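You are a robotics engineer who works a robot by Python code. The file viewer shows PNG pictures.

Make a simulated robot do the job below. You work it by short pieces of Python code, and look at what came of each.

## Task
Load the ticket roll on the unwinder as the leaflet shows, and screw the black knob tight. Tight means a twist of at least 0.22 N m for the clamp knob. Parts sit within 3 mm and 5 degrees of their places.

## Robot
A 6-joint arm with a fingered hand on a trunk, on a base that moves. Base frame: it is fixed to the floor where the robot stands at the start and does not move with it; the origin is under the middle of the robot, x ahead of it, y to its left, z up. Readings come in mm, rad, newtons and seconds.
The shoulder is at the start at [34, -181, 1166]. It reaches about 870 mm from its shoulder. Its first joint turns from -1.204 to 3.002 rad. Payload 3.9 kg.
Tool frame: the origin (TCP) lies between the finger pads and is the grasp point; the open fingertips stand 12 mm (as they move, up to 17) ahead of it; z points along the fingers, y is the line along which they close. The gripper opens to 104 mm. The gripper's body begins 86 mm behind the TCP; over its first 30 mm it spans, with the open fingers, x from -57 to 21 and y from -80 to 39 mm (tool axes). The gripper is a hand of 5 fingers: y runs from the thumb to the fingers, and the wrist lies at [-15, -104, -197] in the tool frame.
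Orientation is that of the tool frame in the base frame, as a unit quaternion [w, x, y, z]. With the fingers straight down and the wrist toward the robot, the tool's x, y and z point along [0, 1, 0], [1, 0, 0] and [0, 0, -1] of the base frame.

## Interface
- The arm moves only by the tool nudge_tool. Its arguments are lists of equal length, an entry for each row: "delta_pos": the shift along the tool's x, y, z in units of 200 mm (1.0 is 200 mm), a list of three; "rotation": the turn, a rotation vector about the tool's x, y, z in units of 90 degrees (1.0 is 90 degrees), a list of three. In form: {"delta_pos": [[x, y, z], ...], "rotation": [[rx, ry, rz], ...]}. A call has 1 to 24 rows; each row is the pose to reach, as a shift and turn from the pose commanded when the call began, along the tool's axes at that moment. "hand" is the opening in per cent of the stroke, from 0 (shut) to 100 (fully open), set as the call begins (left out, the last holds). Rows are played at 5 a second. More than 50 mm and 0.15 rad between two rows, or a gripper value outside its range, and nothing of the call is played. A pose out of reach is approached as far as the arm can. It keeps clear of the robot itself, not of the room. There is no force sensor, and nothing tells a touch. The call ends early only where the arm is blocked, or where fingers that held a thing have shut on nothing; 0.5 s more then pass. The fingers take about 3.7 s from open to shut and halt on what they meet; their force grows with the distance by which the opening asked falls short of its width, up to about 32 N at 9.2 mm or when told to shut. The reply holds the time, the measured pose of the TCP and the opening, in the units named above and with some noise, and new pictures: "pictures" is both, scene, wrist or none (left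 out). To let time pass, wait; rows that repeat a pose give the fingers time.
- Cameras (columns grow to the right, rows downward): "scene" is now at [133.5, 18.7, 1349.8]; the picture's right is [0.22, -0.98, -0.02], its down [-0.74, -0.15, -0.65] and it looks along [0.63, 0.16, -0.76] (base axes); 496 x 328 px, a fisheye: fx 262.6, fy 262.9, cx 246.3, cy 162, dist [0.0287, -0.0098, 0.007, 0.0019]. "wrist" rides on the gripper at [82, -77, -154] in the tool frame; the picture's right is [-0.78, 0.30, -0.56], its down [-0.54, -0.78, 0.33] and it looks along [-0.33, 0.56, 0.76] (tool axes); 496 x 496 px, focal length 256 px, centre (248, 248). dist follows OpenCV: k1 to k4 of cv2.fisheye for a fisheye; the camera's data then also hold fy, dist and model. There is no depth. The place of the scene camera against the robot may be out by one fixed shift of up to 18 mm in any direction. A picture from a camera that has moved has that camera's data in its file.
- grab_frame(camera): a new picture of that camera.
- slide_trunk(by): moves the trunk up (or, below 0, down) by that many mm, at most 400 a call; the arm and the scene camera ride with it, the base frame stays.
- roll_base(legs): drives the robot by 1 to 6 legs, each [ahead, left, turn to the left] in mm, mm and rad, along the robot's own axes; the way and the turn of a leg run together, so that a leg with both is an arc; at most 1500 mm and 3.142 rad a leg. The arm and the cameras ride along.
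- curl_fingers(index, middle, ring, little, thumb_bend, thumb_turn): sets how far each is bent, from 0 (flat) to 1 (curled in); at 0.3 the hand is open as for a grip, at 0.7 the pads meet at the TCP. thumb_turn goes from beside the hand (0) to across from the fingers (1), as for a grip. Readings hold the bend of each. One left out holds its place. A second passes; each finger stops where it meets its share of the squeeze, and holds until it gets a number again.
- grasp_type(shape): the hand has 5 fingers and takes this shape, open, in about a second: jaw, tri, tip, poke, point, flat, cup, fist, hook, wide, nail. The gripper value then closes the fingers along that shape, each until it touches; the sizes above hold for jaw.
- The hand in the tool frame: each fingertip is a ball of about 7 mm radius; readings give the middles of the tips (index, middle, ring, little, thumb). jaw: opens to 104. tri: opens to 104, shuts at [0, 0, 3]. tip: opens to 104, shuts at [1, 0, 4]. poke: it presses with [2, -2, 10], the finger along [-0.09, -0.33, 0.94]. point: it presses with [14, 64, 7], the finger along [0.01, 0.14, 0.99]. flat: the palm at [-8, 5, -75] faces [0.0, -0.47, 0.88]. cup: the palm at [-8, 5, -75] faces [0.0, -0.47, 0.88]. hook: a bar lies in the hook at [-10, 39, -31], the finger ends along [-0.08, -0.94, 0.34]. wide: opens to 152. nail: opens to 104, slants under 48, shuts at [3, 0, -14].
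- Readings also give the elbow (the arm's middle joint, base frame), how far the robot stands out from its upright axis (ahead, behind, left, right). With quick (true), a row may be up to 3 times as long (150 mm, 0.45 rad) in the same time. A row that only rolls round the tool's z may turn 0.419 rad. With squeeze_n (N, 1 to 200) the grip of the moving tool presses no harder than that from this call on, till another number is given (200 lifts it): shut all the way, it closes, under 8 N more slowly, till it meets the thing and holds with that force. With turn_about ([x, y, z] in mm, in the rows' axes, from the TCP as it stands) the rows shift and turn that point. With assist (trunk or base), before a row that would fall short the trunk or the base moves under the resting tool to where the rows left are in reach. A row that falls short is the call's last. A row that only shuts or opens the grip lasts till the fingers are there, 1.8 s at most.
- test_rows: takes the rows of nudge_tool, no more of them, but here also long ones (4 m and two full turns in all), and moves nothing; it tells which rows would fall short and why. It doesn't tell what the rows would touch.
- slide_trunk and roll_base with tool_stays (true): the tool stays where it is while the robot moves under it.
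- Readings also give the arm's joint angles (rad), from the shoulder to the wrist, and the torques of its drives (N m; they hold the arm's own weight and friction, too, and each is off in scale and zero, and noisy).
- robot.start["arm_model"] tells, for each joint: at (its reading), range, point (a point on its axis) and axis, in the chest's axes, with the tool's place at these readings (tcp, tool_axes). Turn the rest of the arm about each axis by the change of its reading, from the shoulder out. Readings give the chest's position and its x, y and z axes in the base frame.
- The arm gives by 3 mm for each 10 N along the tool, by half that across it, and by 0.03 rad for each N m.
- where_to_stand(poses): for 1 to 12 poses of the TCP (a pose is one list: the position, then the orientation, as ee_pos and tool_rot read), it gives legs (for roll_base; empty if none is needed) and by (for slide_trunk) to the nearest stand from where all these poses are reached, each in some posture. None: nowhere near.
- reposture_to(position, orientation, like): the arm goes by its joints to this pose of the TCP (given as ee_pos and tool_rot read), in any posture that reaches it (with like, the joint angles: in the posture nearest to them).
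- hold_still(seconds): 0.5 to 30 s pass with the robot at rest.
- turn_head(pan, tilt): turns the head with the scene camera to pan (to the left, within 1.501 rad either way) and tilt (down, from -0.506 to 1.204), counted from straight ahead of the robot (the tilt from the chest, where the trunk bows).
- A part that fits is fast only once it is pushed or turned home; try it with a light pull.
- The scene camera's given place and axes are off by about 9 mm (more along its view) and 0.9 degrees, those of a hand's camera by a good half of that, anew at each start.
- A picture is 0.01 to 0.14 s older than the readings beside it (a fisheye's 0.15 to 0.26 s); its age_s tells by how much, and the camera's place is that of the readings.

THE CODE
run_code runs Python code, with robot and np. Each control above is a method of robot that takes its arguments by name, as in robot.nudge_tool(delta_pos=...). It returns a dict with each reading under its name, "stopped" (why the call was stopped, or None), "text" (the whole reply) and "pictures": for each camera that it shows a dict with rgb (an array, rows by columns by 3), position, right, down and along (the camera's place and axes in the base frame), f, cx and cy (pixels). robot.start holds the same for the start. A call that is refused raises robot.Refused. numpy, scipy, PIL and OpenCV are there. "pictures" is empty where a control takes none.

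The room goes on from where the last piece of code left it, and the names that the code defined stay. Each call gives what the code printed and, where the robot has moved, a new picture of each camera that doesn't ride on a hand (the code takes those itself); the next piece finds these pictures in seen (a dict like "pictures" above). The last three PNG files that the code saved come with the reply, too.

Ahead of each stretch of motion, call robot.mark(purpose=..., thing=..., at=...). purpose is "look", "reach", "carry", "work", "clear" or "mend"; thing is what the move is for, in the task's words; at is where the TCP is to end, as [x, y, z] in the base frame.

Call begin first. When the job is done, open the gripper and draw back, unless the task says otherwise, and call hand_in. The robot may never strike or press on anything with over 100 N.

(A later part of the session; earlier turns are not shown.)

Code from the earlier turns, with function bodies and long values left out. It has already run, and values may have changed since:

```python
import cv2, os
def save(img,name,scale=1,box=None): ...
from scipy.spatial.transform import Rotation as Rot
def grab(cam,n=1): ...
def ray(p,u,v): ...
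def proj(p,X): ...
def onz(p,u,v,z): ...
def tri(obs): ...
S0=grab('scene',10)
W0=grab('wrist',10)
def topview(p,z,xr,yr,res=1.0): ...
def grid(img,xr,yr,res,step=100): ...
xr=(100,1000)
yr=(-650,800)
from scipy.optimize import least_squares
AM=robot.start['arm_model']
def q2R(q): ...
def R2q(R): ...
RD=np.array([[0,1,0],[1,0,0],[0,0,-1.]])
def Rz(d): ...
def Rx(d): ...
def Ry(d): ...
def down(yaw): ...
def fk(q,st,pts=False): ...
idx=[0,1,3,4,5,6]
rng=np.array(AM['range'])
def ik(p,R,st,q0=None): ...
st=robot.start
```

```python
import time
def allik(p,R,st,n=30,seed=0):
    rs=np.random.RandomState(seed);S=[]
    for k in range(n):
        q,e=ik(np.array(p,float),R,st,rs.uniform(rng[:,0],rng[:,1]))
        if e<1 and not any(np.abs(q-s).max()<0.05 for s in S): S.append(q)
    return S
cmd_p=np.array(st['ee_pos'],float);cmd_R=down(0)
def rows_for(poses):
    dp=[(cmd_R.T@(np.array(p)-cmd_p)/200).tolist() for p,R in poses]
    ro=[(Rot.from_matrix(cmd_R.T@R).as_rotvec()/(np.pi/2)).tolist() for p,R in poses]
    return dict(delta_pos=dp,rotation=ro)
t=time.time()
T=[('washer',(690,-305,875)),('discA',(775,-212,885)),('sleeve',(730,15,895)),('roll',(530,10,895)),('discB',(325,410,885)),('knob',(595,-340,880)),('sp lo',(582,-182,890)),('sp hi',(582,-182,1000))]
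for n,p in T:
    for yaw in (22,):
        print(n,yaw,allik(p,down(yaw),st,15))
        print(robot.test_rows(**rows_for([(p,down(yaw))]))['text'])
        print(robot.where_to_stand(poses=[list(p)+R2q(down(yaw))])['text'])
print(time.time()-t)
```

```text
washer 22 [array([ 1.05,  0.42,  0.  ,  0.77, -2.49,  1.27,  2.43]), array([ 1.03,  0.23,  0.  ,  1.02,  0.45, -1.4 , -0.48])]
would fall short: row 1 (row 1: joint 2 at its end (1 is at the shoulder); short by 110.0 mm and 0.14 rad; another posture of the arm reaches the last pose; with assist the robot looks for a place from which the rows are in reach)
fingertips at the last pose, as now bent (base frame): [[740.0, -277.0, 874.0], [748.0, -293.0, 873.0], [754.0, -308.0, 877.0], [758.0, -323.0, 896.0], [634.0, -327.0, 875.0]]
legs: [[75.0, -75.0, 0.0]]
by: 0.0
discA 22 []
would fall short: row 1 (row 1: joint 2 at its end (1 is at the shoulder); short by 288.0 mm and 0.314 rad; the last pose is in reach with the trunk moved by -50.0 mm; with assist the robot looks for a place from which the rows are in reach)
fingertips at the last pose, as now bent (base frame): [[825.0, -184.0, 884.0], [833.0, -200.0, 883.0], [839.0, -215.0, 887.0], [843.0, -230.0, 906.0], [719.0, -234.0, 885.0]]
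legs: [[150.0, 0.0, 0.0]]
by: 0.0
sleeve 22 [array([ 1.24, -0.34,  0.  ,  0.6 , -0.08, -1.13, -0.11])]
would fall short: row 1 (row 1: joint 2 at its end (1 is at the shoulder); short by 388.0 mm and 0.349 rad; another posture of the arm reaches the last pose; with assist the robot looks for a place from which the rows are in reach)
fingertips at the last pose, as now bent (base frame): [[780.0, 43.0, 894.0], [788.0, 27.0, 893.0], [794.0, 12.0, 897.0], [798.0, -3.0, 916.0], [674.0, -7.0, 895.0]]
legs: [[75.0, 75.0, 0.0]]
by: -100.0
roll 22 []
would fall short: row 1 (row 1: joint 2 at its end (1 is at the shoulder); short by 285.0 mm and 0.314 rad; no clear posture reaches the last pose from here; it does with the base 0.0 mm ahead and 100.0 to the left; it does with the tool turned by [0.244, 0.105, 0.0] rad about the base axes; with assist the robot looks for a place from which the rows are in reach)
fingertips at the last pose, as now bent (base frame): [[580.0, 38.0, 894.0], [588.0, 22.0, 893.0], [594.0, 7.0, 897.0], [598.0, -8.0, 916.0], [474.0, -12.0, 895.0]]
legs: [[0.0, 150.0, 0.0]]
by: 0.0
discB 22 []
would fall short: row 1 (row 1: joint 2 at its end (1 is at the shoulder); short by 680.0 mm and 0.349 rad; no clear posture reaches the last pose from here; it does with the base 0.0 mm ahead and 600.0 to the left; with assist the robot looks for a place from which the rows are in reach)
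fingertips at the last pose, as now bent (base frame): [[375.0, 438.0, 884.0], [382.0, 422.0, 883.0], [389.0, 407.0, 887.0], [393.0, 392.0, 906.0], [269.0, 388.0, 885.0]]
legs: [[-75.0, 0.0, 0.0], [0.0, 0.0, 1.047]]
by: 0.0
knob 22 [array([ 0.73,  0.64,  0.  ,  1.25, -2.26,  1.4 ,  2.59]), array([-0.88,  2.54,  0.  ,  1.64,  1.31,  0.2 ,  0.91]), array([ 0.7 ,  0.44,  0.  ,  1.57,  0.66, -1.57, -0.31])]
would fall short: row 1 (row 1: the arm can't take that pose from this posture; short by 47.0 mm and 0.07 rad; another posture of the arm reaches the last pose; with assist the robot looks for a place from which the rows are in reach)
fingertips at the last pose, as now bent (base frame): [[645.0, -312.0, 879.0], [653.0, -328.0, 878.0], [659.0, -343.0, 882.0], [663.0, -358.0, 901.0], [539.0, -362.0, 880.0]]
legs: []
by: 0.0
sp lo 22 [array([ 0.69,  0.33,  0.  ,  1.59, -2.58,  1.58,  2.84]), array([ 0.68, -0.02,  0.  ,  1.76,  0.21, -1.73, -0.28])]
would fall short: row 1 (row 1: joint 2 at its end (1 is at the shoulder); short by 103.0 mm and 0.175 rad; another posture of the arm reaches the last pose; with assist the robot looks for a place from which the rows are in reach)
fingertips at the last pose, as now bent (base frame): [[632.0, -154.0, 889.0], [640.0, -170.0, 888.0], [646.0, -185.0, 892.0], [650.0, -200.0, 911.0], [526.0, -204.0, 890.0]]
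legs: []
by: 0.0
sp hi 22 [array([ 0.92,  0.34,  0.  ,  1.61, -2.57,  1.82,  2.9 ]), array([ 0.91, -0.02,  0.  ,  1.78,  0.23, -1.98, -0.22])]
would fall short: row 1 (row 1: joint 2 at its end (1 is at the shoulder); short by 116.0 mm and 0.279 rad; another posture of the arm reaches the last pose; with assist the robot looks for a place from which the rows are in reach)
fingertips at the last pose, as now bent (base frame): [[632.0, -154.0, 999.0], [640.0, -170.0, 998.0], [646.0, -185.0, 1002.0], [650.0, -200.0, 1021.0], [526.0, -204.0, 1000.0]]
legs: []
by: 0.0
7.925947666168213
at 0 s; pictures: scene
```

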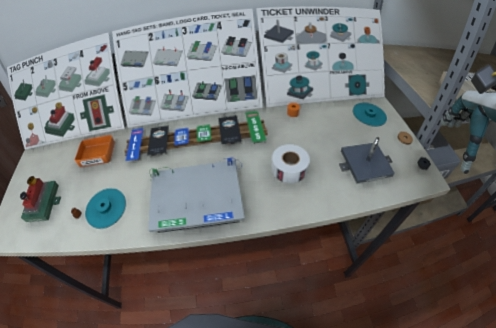

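```python
AX=np.array(AM['axis']);AX[idx]/=np.linalg.norm(AX[idx],axis=1)[:,None];PT=np.array(AM['point']);TC=np.array(AM['tcp']);TA=np.array(AM['tool_axes']).T
def sk(a): return np.array([[0,-a[2],a[1]],[a[2],0,-a[0]],[-a[1],a[0],0]])
KS=[sk(a) for a in AX];K2=[k@k for k in KS];I3=np.eye(3)
def fkj(q):
    R=I3;t=np.zeros(3);P=[];A=[]
    for i in idx:
        P.append(R@PT[i]+t);A.append(R@AX[i]);d=q[i]-AM['at'][i]
        Ri=I3+np.sin(d)*KS[i]+(1-np.cos(d))*K2[i]
        t=t+R@(PT[i]-Ri@PT[i]);R=R@Ri
    p=R@TC+t;P=np.array(P);A=np.array(A)
    J=np.vstack([np.cross(A,p-P).T,200*A.T])
    return p,R@TA,J,P
def rv(R):
    v=np.array([R[2,1]-R[1,2],R[0,2]-R[2,0],R[1,0]-R[0,1]])/2;s=np.linalg.norm(v);c=(np.trace(R)-1)/2
    return v*(np.arctan2(s,c)/s) if s>1e-9 else v
def ikf(p,R,C,c,q0,it=25):
    p=C.T@(np.array(p)-c);R=C.T@R;q=np.array(q0,float)
    for k in range(it):
        pp,RR,J,P=fkj(q);e=np.r_[p-pp,200*rv(R@RR.T)]
        if np.linalg.norm(e)<0.2:break
        dq=np.linalg.solve(J.T@J+25*np.eye(6),J.T@e);m=np.abs(dq).max()
        if m>.4:dq*=.4/m
        q[idx]=np.clip(q[idx]+dq,rng[idx,0],rng[idx,1])
    return q,np.linalg.norm(e),np.linalg.svd(J,compute_uv=False)[-1],P@C.T+c
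C0=np.array(st['chest axes']).T;c0=np.array(st['chest position'])
seeds={'up':[np.array([-.5,2.3,0,1.7,1.3,.3,.9]),np.array([-.5,2.3,0,1.7,1.3,-.5,1.2]),np.array([-.5,2.3,0,1.5,0,.6,1.5]),np.array([-.5,2.1,0,1.5,-1,.6,2.5]),np.array([-.5,2.1,0,1.5,2.3,-.6,0])],'dn':[np.array([.8,.4,0,1.3,.4,-1.5,-.3])]}
t=time.time()
for br in seeds:
  for z in (870,1010):
    print(br,z)
    for x in range(700,99,-100):
        s=''
        for y in range(0,-801,-100):
            ok=''
            for yaw in range(-120,121,20):
                ch='.'
                if np.linalg.norm(np.array([x,y,z])+down(yaw)@np.array([-15,-104,-197])-[34,-181,1166])<720:
                  for sd in seeds[br]:
                    q,e,sv,P=ikf((x,y,z),down(yaw),C0,c0,sd,14)
                    if e<1: ch='+' if q[5]>0.2 else '-' if q[5]<-0.2 else 'o';break
                ok+=ch
            s+=ok+' '
        print(x,s)
print(time.time()-t)
```

```text
up 870
700 ............. ............. ............. ............. ............. ............. ............. ............. ............. 
600 ............. ............. ............. ............. .....-.++.... ....-o+...... ....-........ ............. ............. 
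500 ............. ............. ............. .....--.o+++. ...----o+++.. ..-----+++... .-----++..... ..---........ ............. 
400 ............. ............. ......---o++. ....---.+++++ ..---....++++ ---......++++ ---.....++... ---...+-..... ..---........ 
300 ............. ............. .........++++ ...-.......++ .-..........+ ............+ ..........+++ ........+.... --...+....... 
200 ............. ...........+. ............+ ............. ............. ............. ............. ............. ............. 
100 ............. ............. ............. ............. ............. ............. ............. ............. ............. 
up 1010
700 ............. ............. ............. ............. ............. ............. ............. ............. ............. 
600 ............. ............. ............. .......+++... .....-++++... ....--+++.... ...---+...... ............. ............. 
500 ............. ............. ........++... .....---++++. ...----++++++ ..-----++++.. ------+++.... .----+....... ............. 
400 ............. ............. ........-+++. .........++++ ..--......+++ ---......++++ --......+++.. ---...++..... .----........ 
300 ............. .........o+.. ..........+++ ............+ -...........+ ............+ ..........+++ ........+.... -............ 
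200 ............. ............. ............+ ............. ............. ............. ............. ............. ............. 
100 ............. ............. ............. ............. ............. ............. ............. ............. ............. 
dn 870
700 .......---... ...-------... ...-------... ...------.... ...-----..... ............. ............. ............. ............. 
600 .........---. -.....------- .----------.. ------------. ----------... .--------.... ..-----...... ............. ............. 
500 ............. .......---... ..--------... ..---------.. ..---------.. .----------.. ---------.... .-----....... ............. 
400 ............. ............. ......-----.. ...----..---. ...--.....--. ..-......--.. .--.....--... ---...--..... ..---........ 
300 ............. ............. ...........-. ...-........- ............- ............- ..........-.. ........-.... --........... 
200 ............. ............. ............. ............. ............. ............. ............. ............. ............. 
100 ............. ............. ............. ............. ............. ............. ............. ............. ............. 
dn 1010
700 .......---... ...-------... ...-------... ..-------.... ...-----..... ....--....... ............. ............. ............. 
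600 .........-... ......---.... ...------.... ..--------... .---------... .--------.... ..-----...... ............. ............. 
500 ............. ............. ...--........ .......---... .....-----... ...------.... ---------.... .-----....... ............. 
400 ............. ............. ........---.. .........--.. ..........-.. ..........-.. ........-.... ---....-..... .----........ 
300 ............. ............. ...........-. ............- ............. ............- ............. ............. -............ 
200 ............. ............. ............. ............. ............. ............. ............. ............. ............. 
100 ............. ............. ............. ............. ............. ............. ............. ............. ............. 
11.643903017044067
at 0 s; pictures: none, as the robot has not moved
```

```python
print('foot',onz(W0,310,440,20),onz(W0,395,472,20),onz(W0,350,432,20), 'wall',onz(W0,355,400,0),onz(W0,365,495,0))
print('table feet',onz(S0,1040/3,822/3,15),onz(S0,360/3,915/3,15),onz(S0,1410/3,660/3,15))
print('robot front',onz(S0,700/3,945/3,300),onz(S0,600/3,943/3,1150))
tg={'washer':[(690,-305,870),(690,-305,960)],'discA':[(775,-212,880),(760,-212,960)],'sleeve':[(730,15,890),(720,15,960)],'roll':[(530,10,895),(530,10,990)],'knob':[(595,-340,880),(595,-340,980)],'sp':[(582,-182,885),(582,-182,1010)]}
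def stand(x,y,h,dz):
    return Rz(h)@C0, Rz(h)@c0+np.array([x,y,dz])
def margin(q): return np.min(np.minimum(q-rng[:,0],rng[:,1]-q)[idx])
def yawmap(pts,C,c,yaws=range(-100,141,15)):
    s=''
    for yaw in yaws:
        ok=True
        for p in pts:
            q,e,sv,P=ikf(p,down(yaw),C,c,seeds['dn'][0],14)
            if e>1 or margin(q)<0.06 or q[3]<0.35: ok=False;break
        s+='#' if ok else '.'
    return s
print(list(range(-100,141,15)),list(tg))
for x,y,h in [(0,0,0),(0,0,22),(0,0,40),(0,100,0),(30,80,0),(30,0,22),(0,60,22),(50,-60,40)]:
    for dz in (0,60,120):
        C,c=stand(x,y,h,dz)
        print(f'{x:4d}{y:4d}{h:4d}{dz:4d}',' '.join(yawmap(v,C,c) for v in tg.values()))
```

```text
foot [  465.84 -1468.27    20.  ] [  479.15 -2242.11    20.  ] [  581.49 -1785.37    20.  ] wall [  769.31 -1840.29     0.  ] [  318.38 -1976.83     0.  ]
table feet [ 593.47 -386.64   15.  ] [154.37 729.74  15.  ] [ 1038.43 -1332.73    15.  ]
robot front [252.53 120.72 300.  ] [ 150.42   61.81 1150.  ]
[-100, -85, -70, -55, -40, -25, -10, 5, 20, 35, 50, 65, 80, 95, 110, 125, 140] ['washer', 'discA', 'sleeve', 'roll', 'knob', 'sp']
   0   0   0   0 ..#########...... ................. .........#....... ................. ..#########...... ...####..........
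   0   0   0  60 ..########....... ................. ................. ................. .###########..... ..#########......
   0   0   0 120 ...######........ ................. ................. ................. ############..... .###########.....
   0   0  22   0 ..##########..... ...########...... ...##########.... ................. ...........##.... .......######....
   0   0  22  60 ############..... ...#######....... ...#########..... .......##........ ...#.......###... ......########...
   0   0  22 120 .##########...... ....#####........ ....########..... .......######.... ..###......###... ....##########...
   0   0  40   0 ............#.... ..####....##..... ....##########... ..............##. ................. .................
   0   0  40  60 ............#.... .######..##...... ...###########... ........#....###. ................. ................#
   0   0  40 120 .##........#..... ..#########...... ..############... ......####...###. ...............#. ................#
   0 100   0   0 ..#######........ ................. .....#####....... ................. ###########...... ...#######.......
   0 100   0  60 ...#####......... ................. .....#####....... ................. ###########...... ..#########......
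   0 100   0 120 ....###.......... ................. ......###........ .........##...... ##########....... .###########.....
  30  80   0   0 .#########....... ....####......... .......#####..... ................. ..#########...... .................
  30  80   0  60 .#########....... .....##.......... .......####...... ................. .###########..... ..#########......
  30  80   0 120 ..#######........ ................. .......####...... ..........#...... ############..... .###########.....
  30   0  22   0 ...##########.... .###########..... ..############... ................. .............#... .......#...###...
  30   0  22  60 ..###########.... ..#########...... ..############... ................. ...#........##... .......#...###...
  30   0  22 120 ############..... ..#########...... ...##########.... ........#####.... ...#........##... .....####..####..
   0  60  22   0 ###########...... ...#######....... ..###########.... ...........##.... ...........##.... ......#....##....
   0  60  22  60 ###########...... ...#######....... ..###########.... ....###..####.... ..#........##.... .....##....###...
   0  60  22 120 .#########....... ....#####........ ...#########..... ...###########... ..##.......##.... ....###....###...
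  50 -60  40   0 ..............#.. .....#.....###... .....#########... ............####. ................. .................
  50 -60  40  60 ..............#.. ....###....###... ....###########.. ............####. ................. .................
  50 -60  40 120 ..#..........###. ..######..###.... ..#############.. ....############. ................. .................
at 0 s; pictures: none, as the robot has not moved
```

```python
LOG=[(st,W0)]
V={'S0':S0,'W0':W0}
def after(r,name=None,n=6,show=True):
    global st
    st=r
    if show:
        print({k:r[k] for k in ['stopped','time','ee_pos','tool_rot','gripper_width','joint angles','joint torques'] if k in r})
    w=grab('wrist',n if name else 1); w['st']={k:v for k,v in r.items() if k!='pictures'}
    LOG.append((w['st'],w))
    if name: V[name]=w
    return w
robot.mark(purpose='reach',thing='unwinder washer',at=[690,-305,875])
r=robot.slide_trunk(by=120)
print(r['text'])
W1=after(r,'W1',show=False);S1=V['S1']=grab('scene',6)
print({k:v for k,v in W1.items() if k not in('rgb','st')})
save(W1['rgb'],'a.png',2)
```

```text
time: 2.0
ee_pos: [486.1, -291.9, 1183.3]
tool_rot: [-0.002, 0.707, 0.707, 0.001]
gripper_width: 103.8
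shape: jaw
bend: [0.3, 0.3, 0.3, 0.3, 0.3, 0.97]
fingertips: [[5.9, 58.5, 3.0], [-11.3, 58.6, 3.4], [-28.8, 58.2, 0.7], [-42.3, 58.3, -18.6], [-0.6, -59.2, 1.3]]
joint angles: [-0.265, 2.517, 0.0, 2.201, 1.367, -0.368, 1.269]
joint torques: [11.74, 7.25, -0.22, -4.88, -0.58, 0.32, -0.08]
elbow: [116.4, -373.7, 1538.1]
trunk travel left (down, up): [-393.0, 64.0]
robot x, y, heading: [-1.8, -1.9, 0.0]
stands out: [562.0, 284.0, 284.0, 456.0]
chest position: [-25.7, -4.2, 1290.8]
chest axes: [[0.9999, 0.0001, -0.0128], [0.0, 1.0, 0.0033], [0.0128, -0.0033, 0.9999]]
head pan, tilt: [0.223, 0.775]
{'position': array([ 408.6, -209.8, 1338.6]), 'right': array([ 0.3 , -0.78,  0.55]), 'down': array([-0.78, -0.53, -0.34]), 'along': array([ 0.56, -0.33, -0.76]), 'f': 256.2, 'cx': 248.0, 'cy': 248.0, 'age_s': 0.034}
at 2 s; pictures: scene, a.png
```

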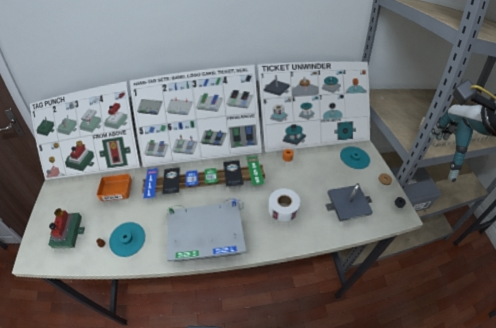

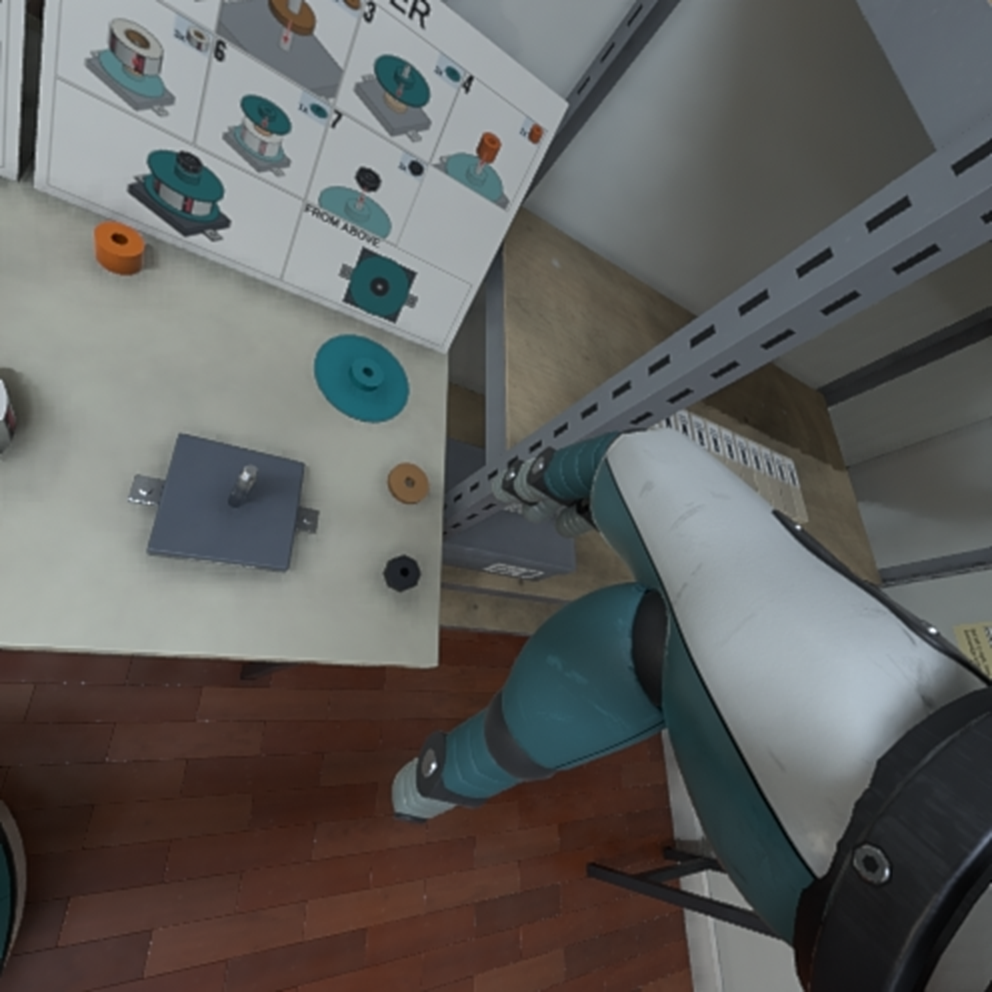

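```python
W1=after(st,'W1',n=16,show=False)
save(W1['rgb'],'a.png',8,(20,0,180,125))
save(W1['rgb'],'b.png',8,(140,0,290,125))
for n,a,b in [('sleeve top',(120,238),(119,121)),('disc hub',(367,371),(413,309)),('washer',(409,482),(463,438)),('knob',(403,572),(463,541)),('spindle top',(250,471),(289,398)),('spindle base',(236,500),(264,447)),('table corner',(438,665),(502,654)),('base corner',(149,551),(155,504)),('table back',(447,352),(497,297))]:
    print(n,*tri([(W1,a[0]/2-.5,a[1]/2-.5),(W0,b[0]/2-.5,b[1]/2-.5)]))
C1=np.array(st['chest axes']).T;c1=np.array(st['chest position'])
def stand(x,y,h,dz=0):
    return Rz(h)@C1, Rz(h)@c1+np.array([x,y,dz])
print(list(range(-100,141,15)),list(tg))
for x,y,h in [(0,0,22),(20,10,22),(20,40,22),(10,70,22),(30,60,15),(40,30,15),(30,100,15),(20,-30,30),(10,0,30),(40,-10,22),(50,100,8)]:
        C,c=stand(x,y,h)
        print(f'{x:4d}{y:4d}{h:4d}',' '.join(yawmap(v,C,c) for v in tg.values()))
```

```text
sleeve top [763.71  38.52 853.47] [0.36150938739795957, 0.36150938739817723]
disc hub [ 816.82 -212.82  839.88] [2.0751361636992813, 2.075136163699329]
washer [ 717.36 -317.18  841.52] [1.5442451361963336, 1.54424513619636]
knob [ 609.39 -348.81  863.52] [1.441832673234338, 1.4418326732343425]
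spindle top [ 594.34 -181.28  923.68] [1.2288579059159463, 1.2288579059159779]
spindle base [ 603.01 -180.09  831.34] [1.1911843901295067, 1.191184390129549]
table corner [ 549.86 -431.63  839.18] [1.1961329472563234, 1.196132947256334]
base corner [ 531.05 -146.02  813.39] [0.3035433452475879, 0.30354334524760146]
table back [ 936.47 -284.82  828.01] [1.8296497704161518, 1.8296497704162362]
[-100, -85, -70, -55, -40, -25, -10, 5, 20, 35, 50, 65, 80, 95, 110, 125, 140] ['washer', 'discA', 'sleeve', 'roll', 'knob', 'sp']
   0   0  22 .##########...... .....###......... .....######...... .......######.... ..####....####... ....##########...
  20  10  22 .##########...... ....#####........ ....########..... .......######.... ..###......###... ....##########...
  20  40  22 .##########...... ....#####........ ....########..... .....#########... ..##.......###... ....#####.####...
  10  70  22 .#########....... .....###......... ....########..... ...###########... .###......###.... ....####..####...
  30  60  15 .#########....... .....###......... ....########..... .......######.... .############.... ...###########...
  40  30  15 .##########...... ....#####........ ....########..... .........###..... ..######.####.... ...###########...
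  30 100  15 .#########....... .....###......... ...#########..... .....########.... .#####..####..... ...###########...
  20 -30  30 .############.... ...########...... ....#########.... ...#.#########... .............##.. .....###....###..
  10   0  30 ############..... ...#######....... ...#########..... ...############.. ..#..........##.. .....##.....###..
  40 -10  22 ############..... ...#######....... ....########..... ........#####.... ...##......###... .....#########...
  50 100   8 .#########....... .....##.......... ...#########..... ........###...... ############..... ..###########....
at 2 s; pictures: a.png, b.png
```

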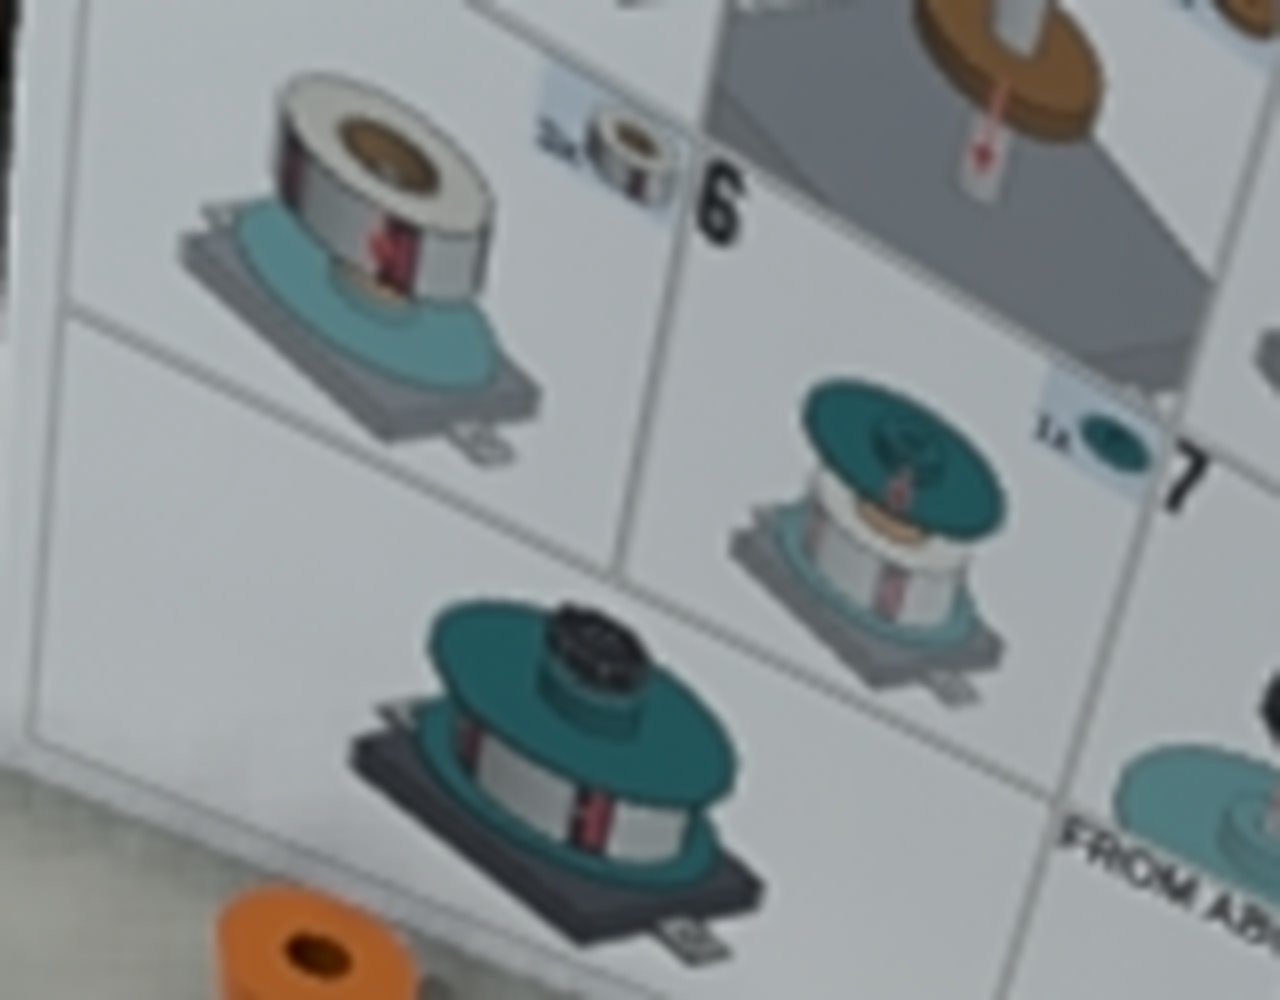

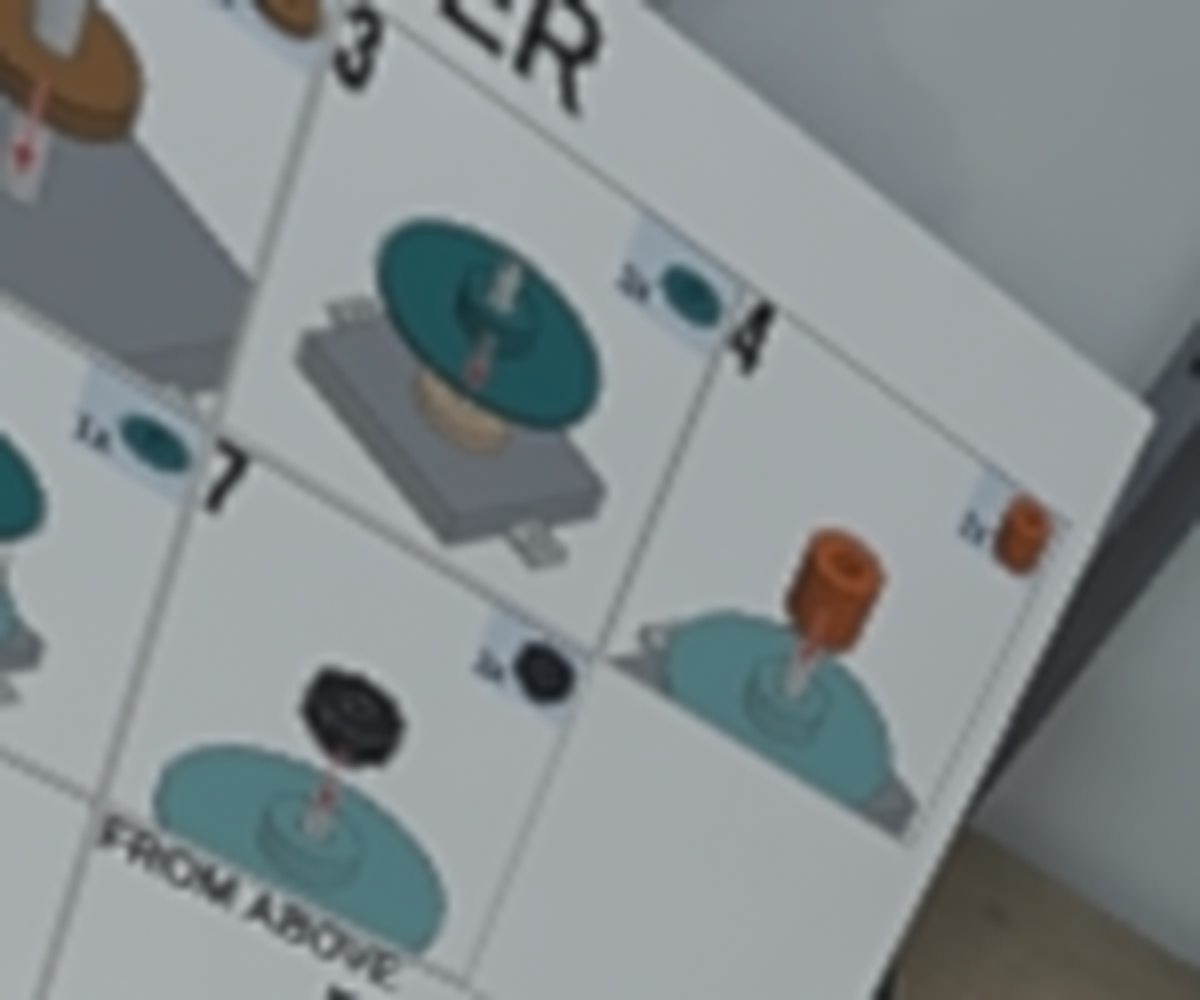

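```python
np.set_printoptions(precision=4,suppress=True)
def camR(p): 
    U,_,Vt=np.linalg.svd(np.c_[p['right'],p['down'],p['along']]);return U@Vt
for s,w in LOG:
    R=q2R(s['tool_rot']);print(R.T@(w['position']-s['ee_pos']),Rot.from_matrix(R.T@camR(w)).as_rotvec(), Rot.from_matrix(RD.T@camR(w)).as_rotvec())
print(S0['position'],S1['position'],C0.T@(S0['position']-c0),C1.T@(S1['position']-c1))
np.set_printoptions(precision=2,suppress=True)
def crops(items,name,half=12,scale=10,cols=6):
    ims=[]
    for lab,p,(u,v) in items:
        M=np.array([[1/scale,0,u-half],[0,1/scale,v-half]])
        im=cv2.warpAffine(p['rgb'].astype(np.float32),M,(2*half*scale,2*half*scale),flags=cv2.INTER_CUBIC|cv2.WARP_INVERSE_MAP)
        im=(255*(im.clip(0,255)/255)**0.7).astype(np.uint8)
        c=half*scale;cv2.drawMarker(im,(c,c),(255,0,0),cv2.MARKER_CROSS,10,1)
        cv2.putText(im,lab,(3,14),0,0.45,(255,255,0),1);cv2.rectangle(im,(0,0),(2*c,2*c),(0,0,0),1);ims.append(im)
    while len(ims)%cols: ims.append(ims[0]*0)
    save(np.vstack([np.hstack(ims[i:i+cols]) for i in range(0,len(ims),cols)]),name)
save(S1['rgb'],'a.png',6,(240,90,496,250))
save(S0['rgb'],'b.png',6,(240,70,496,230))
save(W1['rgb'],'c.png',5,(30,100,260,350))
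```

```text
[  80.8175  -77.5175 -153.6764] [-0.6734  0.6697  2.5078] [-0.6711  0.6683  2.5087]
[  82.758   -77.7193 -154.8405] [-0.673   0.6744  2.5079] [-0.6674  0.6741  2.5102]
[  82.758   -77.7193 -154.8405] [-0.673   0.6744  2.5079] [-0.6674  0.6741  2.5102]
[ 133.5   18.7 1349.8] [  98.    18.  1481.5] [120.5437  21.3633 193.3846] [121.2489  22.8293 192.191 ]
at 2 s; pictures: a.png, b.png, c.png
```

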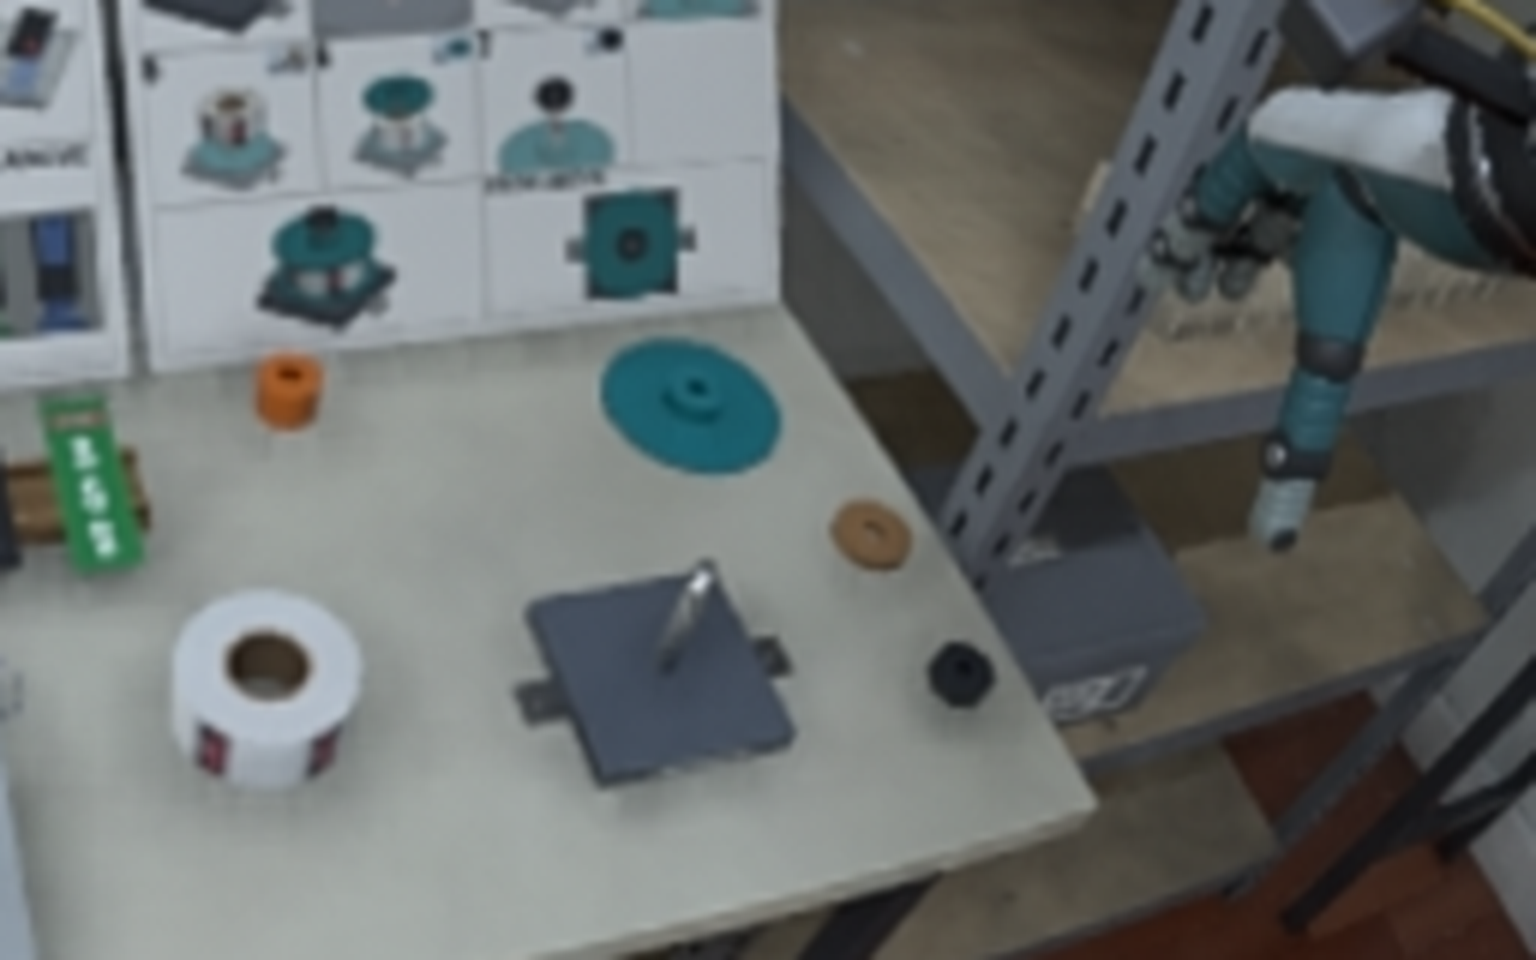

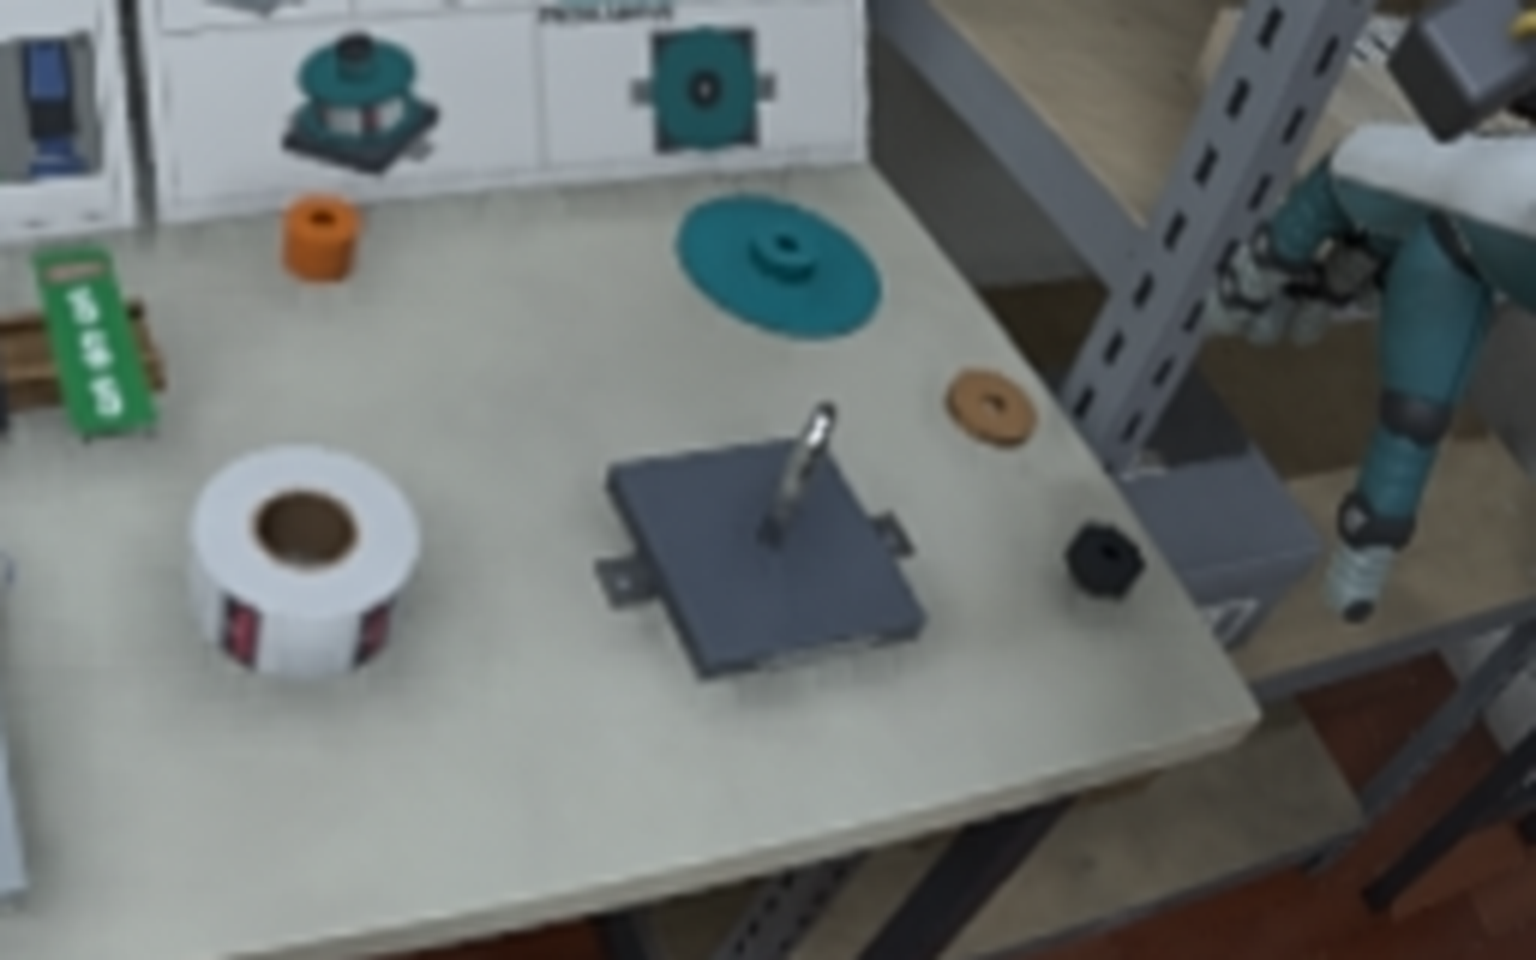

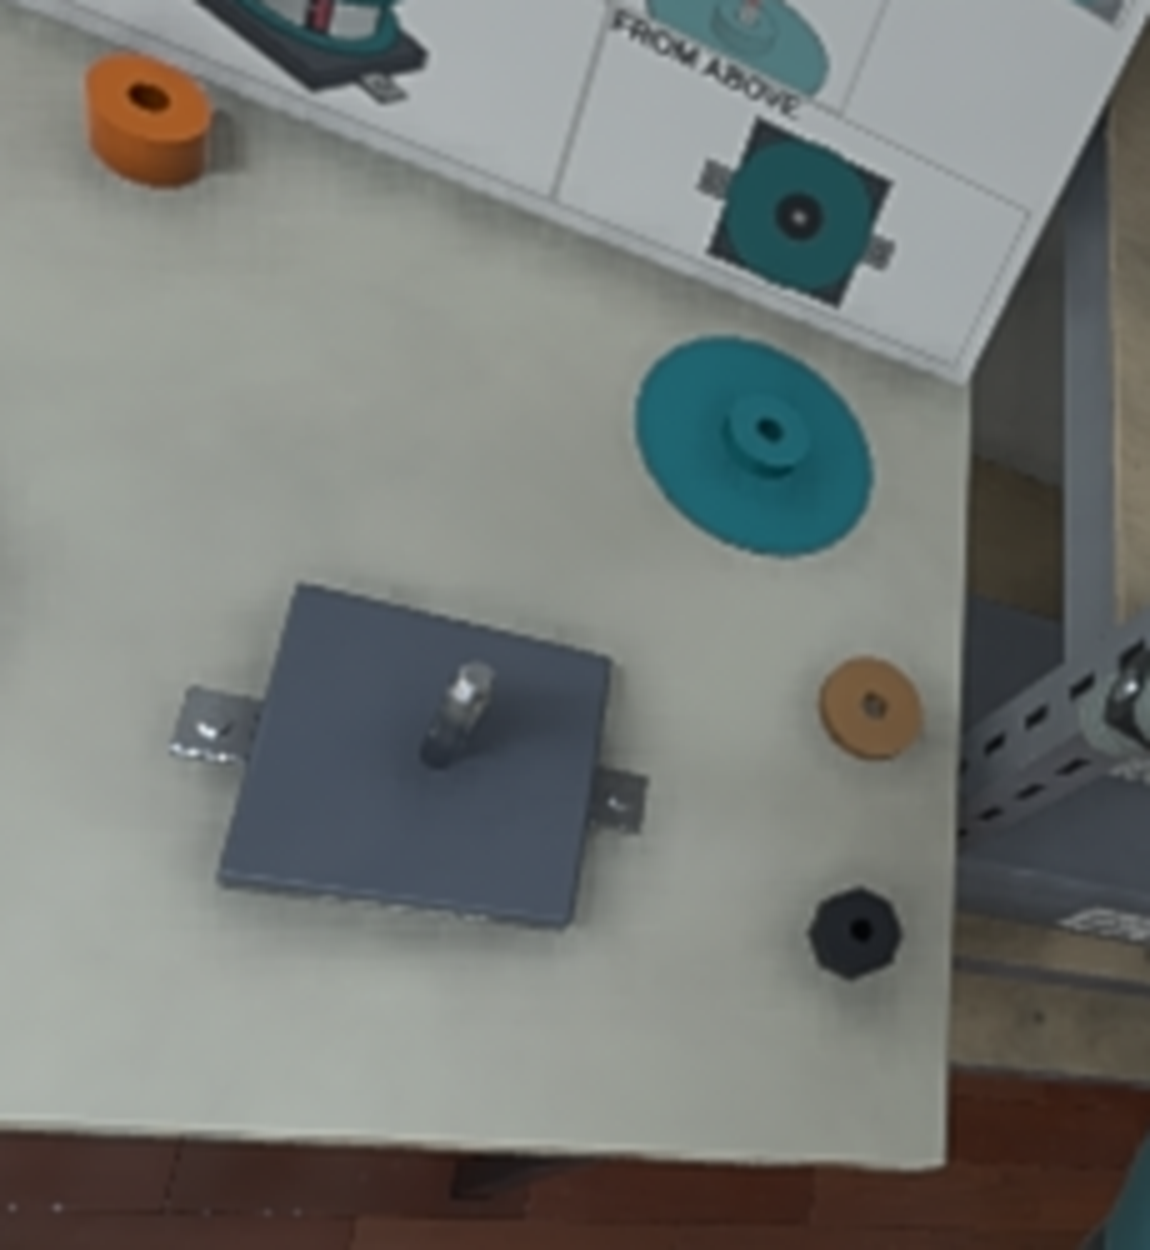

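```python
OBS={}
def add(view,d,scale=1,off=(0,0)):
    for k,(u,v) in d.items(): OBS[(view,k)]=np.array([u/scale+off[0]-.5,v/scale+off[1]-.5])
add('S1',dict(sleeve=(290,374),hubA=(696,387),washer=(874,530),knob=(965,667),lf=(632,243),tc=(1098,805),tb=(781,303),bA=(529,606),bD=(602,774),bC=(795,732),sL=(537,703),roll=(268,665)),6,(240,90))
add('S0',dict(sleeve=(322,217),hubA=(786,244),washer=(994,403),knob=(1109,552),lf=(705,89),tc=(1262,716),tb=(869,160),bA=(609,467),bD=(704,666),bC=(927,617),sL=(623,582),roll=(306,529)),6,(240,70))
add('W1',dict(sleeve=(149,96),hubA=(769,429),washer=(875,705),knob=(861,930),lf=(799,217),tc=(946,1163),tb=(966,385),bA=(299,583),bB=(612,659),bD=(220,877),bC=(571,921),sL=(213,722),sR=(620,799),sptop=(478,674)),5,(30,100))
add('W0',dict(hubA=(783,171),washer=(908,494),knob=(909,753),tb=(991,142),bA=(236,302),bB=(612,419),bD=(135,658),bC=(573,731),sL=(130,465),sR=(619,586),sptop=(473,393)),5,(50,120))
add('W0',dict(sleeve=(238,244),lf=(852,419)),4);add('W0',dict(tc=(502,654)),2)
def corr(p,mount,e):
    R=camR(p);q=dict(p)
    pos=p['position']+R@mount[:3]+e[:3]
    R2=Rot.from_rotvec(e[3:6]).as_matrix()@R@Rot.from_rotvec(mount[3:6]).as_matrix()
    q.update(position=pos,right=R2[:,0],down=R2[:,1],along=R2[:,2],f=p['f']*(1+mount[6]))
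    if 'fy' in p: q['fy']=p['fy']*(1+mount[6])
    return q
EQZ=[('tc','tb',3),('bA','bB',.3),('bA','bC',.3),('bA','bD',.3),('sL','sR',.3)]
PX={}
def BA(verbose=True):
    global CV,MW,MS
    views=sorted({v for v,k in OBS});names=sorted({k for v,k in OBS if sum(kk==k for vv,kk in OBS)>1})
    X0=np.array([PX[k] if k in PX else tri([(V[v],*OBS[(v,k)]) for v in views if (v,k) in OBS])[0] for k in names])
    sw=np.array([3,3,4,.006,.006,.006,.004]);ss=np.array([10,10,12,.012,.012,.012,.004]);se=np.array([.8,.8,.8,.003,.003,.003])
    nv=len(views)
    def un(x): return x[:7]*sw,x[7:14]*ss,x[14:14+6*nv].reshape(-1,6)*se,x[14+6*nv:].reshape(-1,3)
    ob={v:([i for i,k in enumerate(names) if (v,k) in OBS],np.array([OBS[(v,k)] for k in names if (v,k) in OBS])) for v in views}
    def f(x,det=False):
        mw,ms,E,X=un(x);res=[x[:14+6*nv]];cv={};d={}
        for i,v in enumerate(views):
            c=cv[v]=corr(V[v],mw if v[0]=='W' else ms,E[i])
            d[v]=proj(c,X[ob[v][0]])-ob[v][1];res.append(d[v].ravel()/0.35)
        res.append([(X[names.index(a),2]-X[names.index(b),2])/s for a,b,s in EQZ if a in names and b in names])
        return (cv,d) if det else np.concatenate(res)
    r=least_squares(f,np.r_[np.zeros(14+6*nv),X0.ravel()],loss='soft_l1',f_scale=2.5)
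    MW,MS,E,X=un(r.x);CV,d=f(r.x,True)
    sd=np.sqrt(np.diag(np.linalg.inv(r.jac.T@r.jac)))
    for i,k in enumerate(names): PX[k]=X[i]
    if verbose:
        print('cost',r.cost,'n',len(r.fun)-len(r.x));k3=np.array([1,1,1,1e3,1e3,1e3,1e3])
        print('MW',MW*k3,un(sd)[0]*k3);print('MS',MS*k3)
        for i,v in enumerate(views):
            e=np.linalg.norm(d[v],axis=1);print(v,E[i]*k3[:6],'rms',e.std().round(2),'worst',names[ob[v][0][e.argmax()]],e.max().round(2))
        for i,k in enumerate(names): print(k,X[i],un(sd)[3][i])
BA()
```

```text
cost 20.65144157992146 n 64
MW [-0.15 -1.08 -0.89 -3.95  2.14 -1.52  0.97] [2.91 2.94 3.84 5.12 5.08 5.23 3.85]
MS [  9.66   6.71   0.49 -10.85 -15.38  11.8    0.95]
S0 [ 0.17 -0.08 -0.3   0.72  2.43  0.62] rms 0.17 worst bC 0.55
S1 [-0.2   0.02  0.26  0.26 -1.48 -0.55] rms 0.24 worst bA 0.76
W0 [ 0.15  0.33  0.32  0.28 -0.53  0.41] rms 0.13 worst sL 0.49
W1 [-0.11 -0.26 -0.28 -1.2   1.13 -0.83] rms 0.1 worst sR 0.37
bA [ 621.39 -112.53  853.25] [4.72 4.17 6.14]
bB [ 660.85 -213.93  853.25] [5.   4.12 6.15]
bC [ 560.93 -253.26  853.31] [4.35 3.99 6.14]
bD [ 519.95 -151.74  853.22] [4.12 3.89 6.14]
hubA [ 804.56 -214.84  852.27] [6.57 4.53 6.94]
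knob [ 610.33 -351.87  861.63] [4.82 4.46 6.63]
lf [ 896.46 -172.33  881.76] [7.53 4.78 6.84]
roll [538.29  15.28 878.52] [12.41  4.58 15.1 ]
sL [ 566.64 -119.41  843.44] [4.42 4.06 6.32]
sR [ 615.24 -244.82  843.43] [4.74 4.1  6.32]
sleeve [751.95  29.04 865.12] [5.84 5.08 6.38]
sptop [ 592.48 -182.59  928.47] [4.96 3.78 6.73]
tb [ 916.85 -284.65  841.15] [8.04 5.05 7.21]
tc [ 549.21 -434.04  838.68] [4.57 4.97 6.81]
washer [ 713.54 -317.93  846.95] [5.77 4.56 7.  ]
at 2 s; pictures: none, as the robot has not moved
```

```python
tg={'washer':[(714,-318,850),(714,-318,950)],'discA':[(805,-215,852),(780,-215,950)],'sleeve':[(752,29,860),(740,29,950)],'roll':[(538,15,870),(538,15,970)],'knob':[(610,-352,855),(610,-352,960)],'sp':[(592,-183,862),(592,-183,975)]}
print(list(range(-100,141,15)),list(tg))
for x,y,h in [(40,10,22),(40,40,22),(30,70,22),(60,60,15),(60,90,15),(50,120,15),(20,-30,30),(20,0,30),(10,30,30),(30,30,26),(70,130,8),(50,70,19)]:
        C,c=stand(x,y,h)
        print(f'{x:4d}{y:4d}{h:4d}',' '.join(yawmap(v,C,c) for v in tg.values()), 'edge dist',round((np.array([549-x,-434-y])@[np.cos(.384),np.sin(.384)])))
xr=(0,1000);yr=(-650,850)
save(grid(topview(CV['S0'],840,xr,yr),xr,yr,1),'a.png')
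```

```text
[-100, -85, -70, -55, -40, -25, -10, 5, 20, 35, 50, 65, 80, 95, 110, 125, 140] ['washer', 'discA', 'sleeve', 'roll', 'knob', 'sp']
  40  10  22 .##########...... .....###......... .....######...... ........#####.... ..###......###... ...############.. edge dist 306
  40  40  22 .#########....... .....###......... ....#######...... ......########... ..##.......##.... ...############.. edge dist 294
  30  70  22 ..#######........ ................. ....#######...... ...###########... .###......##..... ...#####..####... edge dist 292
  60  60  15 .#########....... ......#.......... ....#######...... ........#####.... .#####...####.... ...###########... edge dist 268
  60  90  15 ..#######........ ................. ....#######...... .......######.... .#####...###..... ...###########... edge dist 257
  50 120  15 ..######......... ................. ....#######...... ..############... ######..###...... ...###########... edge dist 255
  20 -30  30 .##########...... .....####........ .....######...... ...###########... ..##........###.. ....#####..####.. edge dist 339
  20   0  30 .##########...... .....###......... .....######...... ...############.. ..#.........##... ....###.....###.. edge dist 328
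  10  30  30 .#########....... ................. .....######...... ...############.. .##........##.... ....##......###.. edge dist 326
  30  30  26 .#########....... .....###......... ....#######...... ...###########... ..#........##.... ....###....####.. edge dist 307
  70 130   8 ..######......... ................. ....#######...... .......#####..... ###########...... ..###########.... edge dist 233
  50  70  19 .#########....... ......#.......... ....########..... ......########... .####.....###.... ...###########... edge dist 274
at 2 s; pictures: a.png
```

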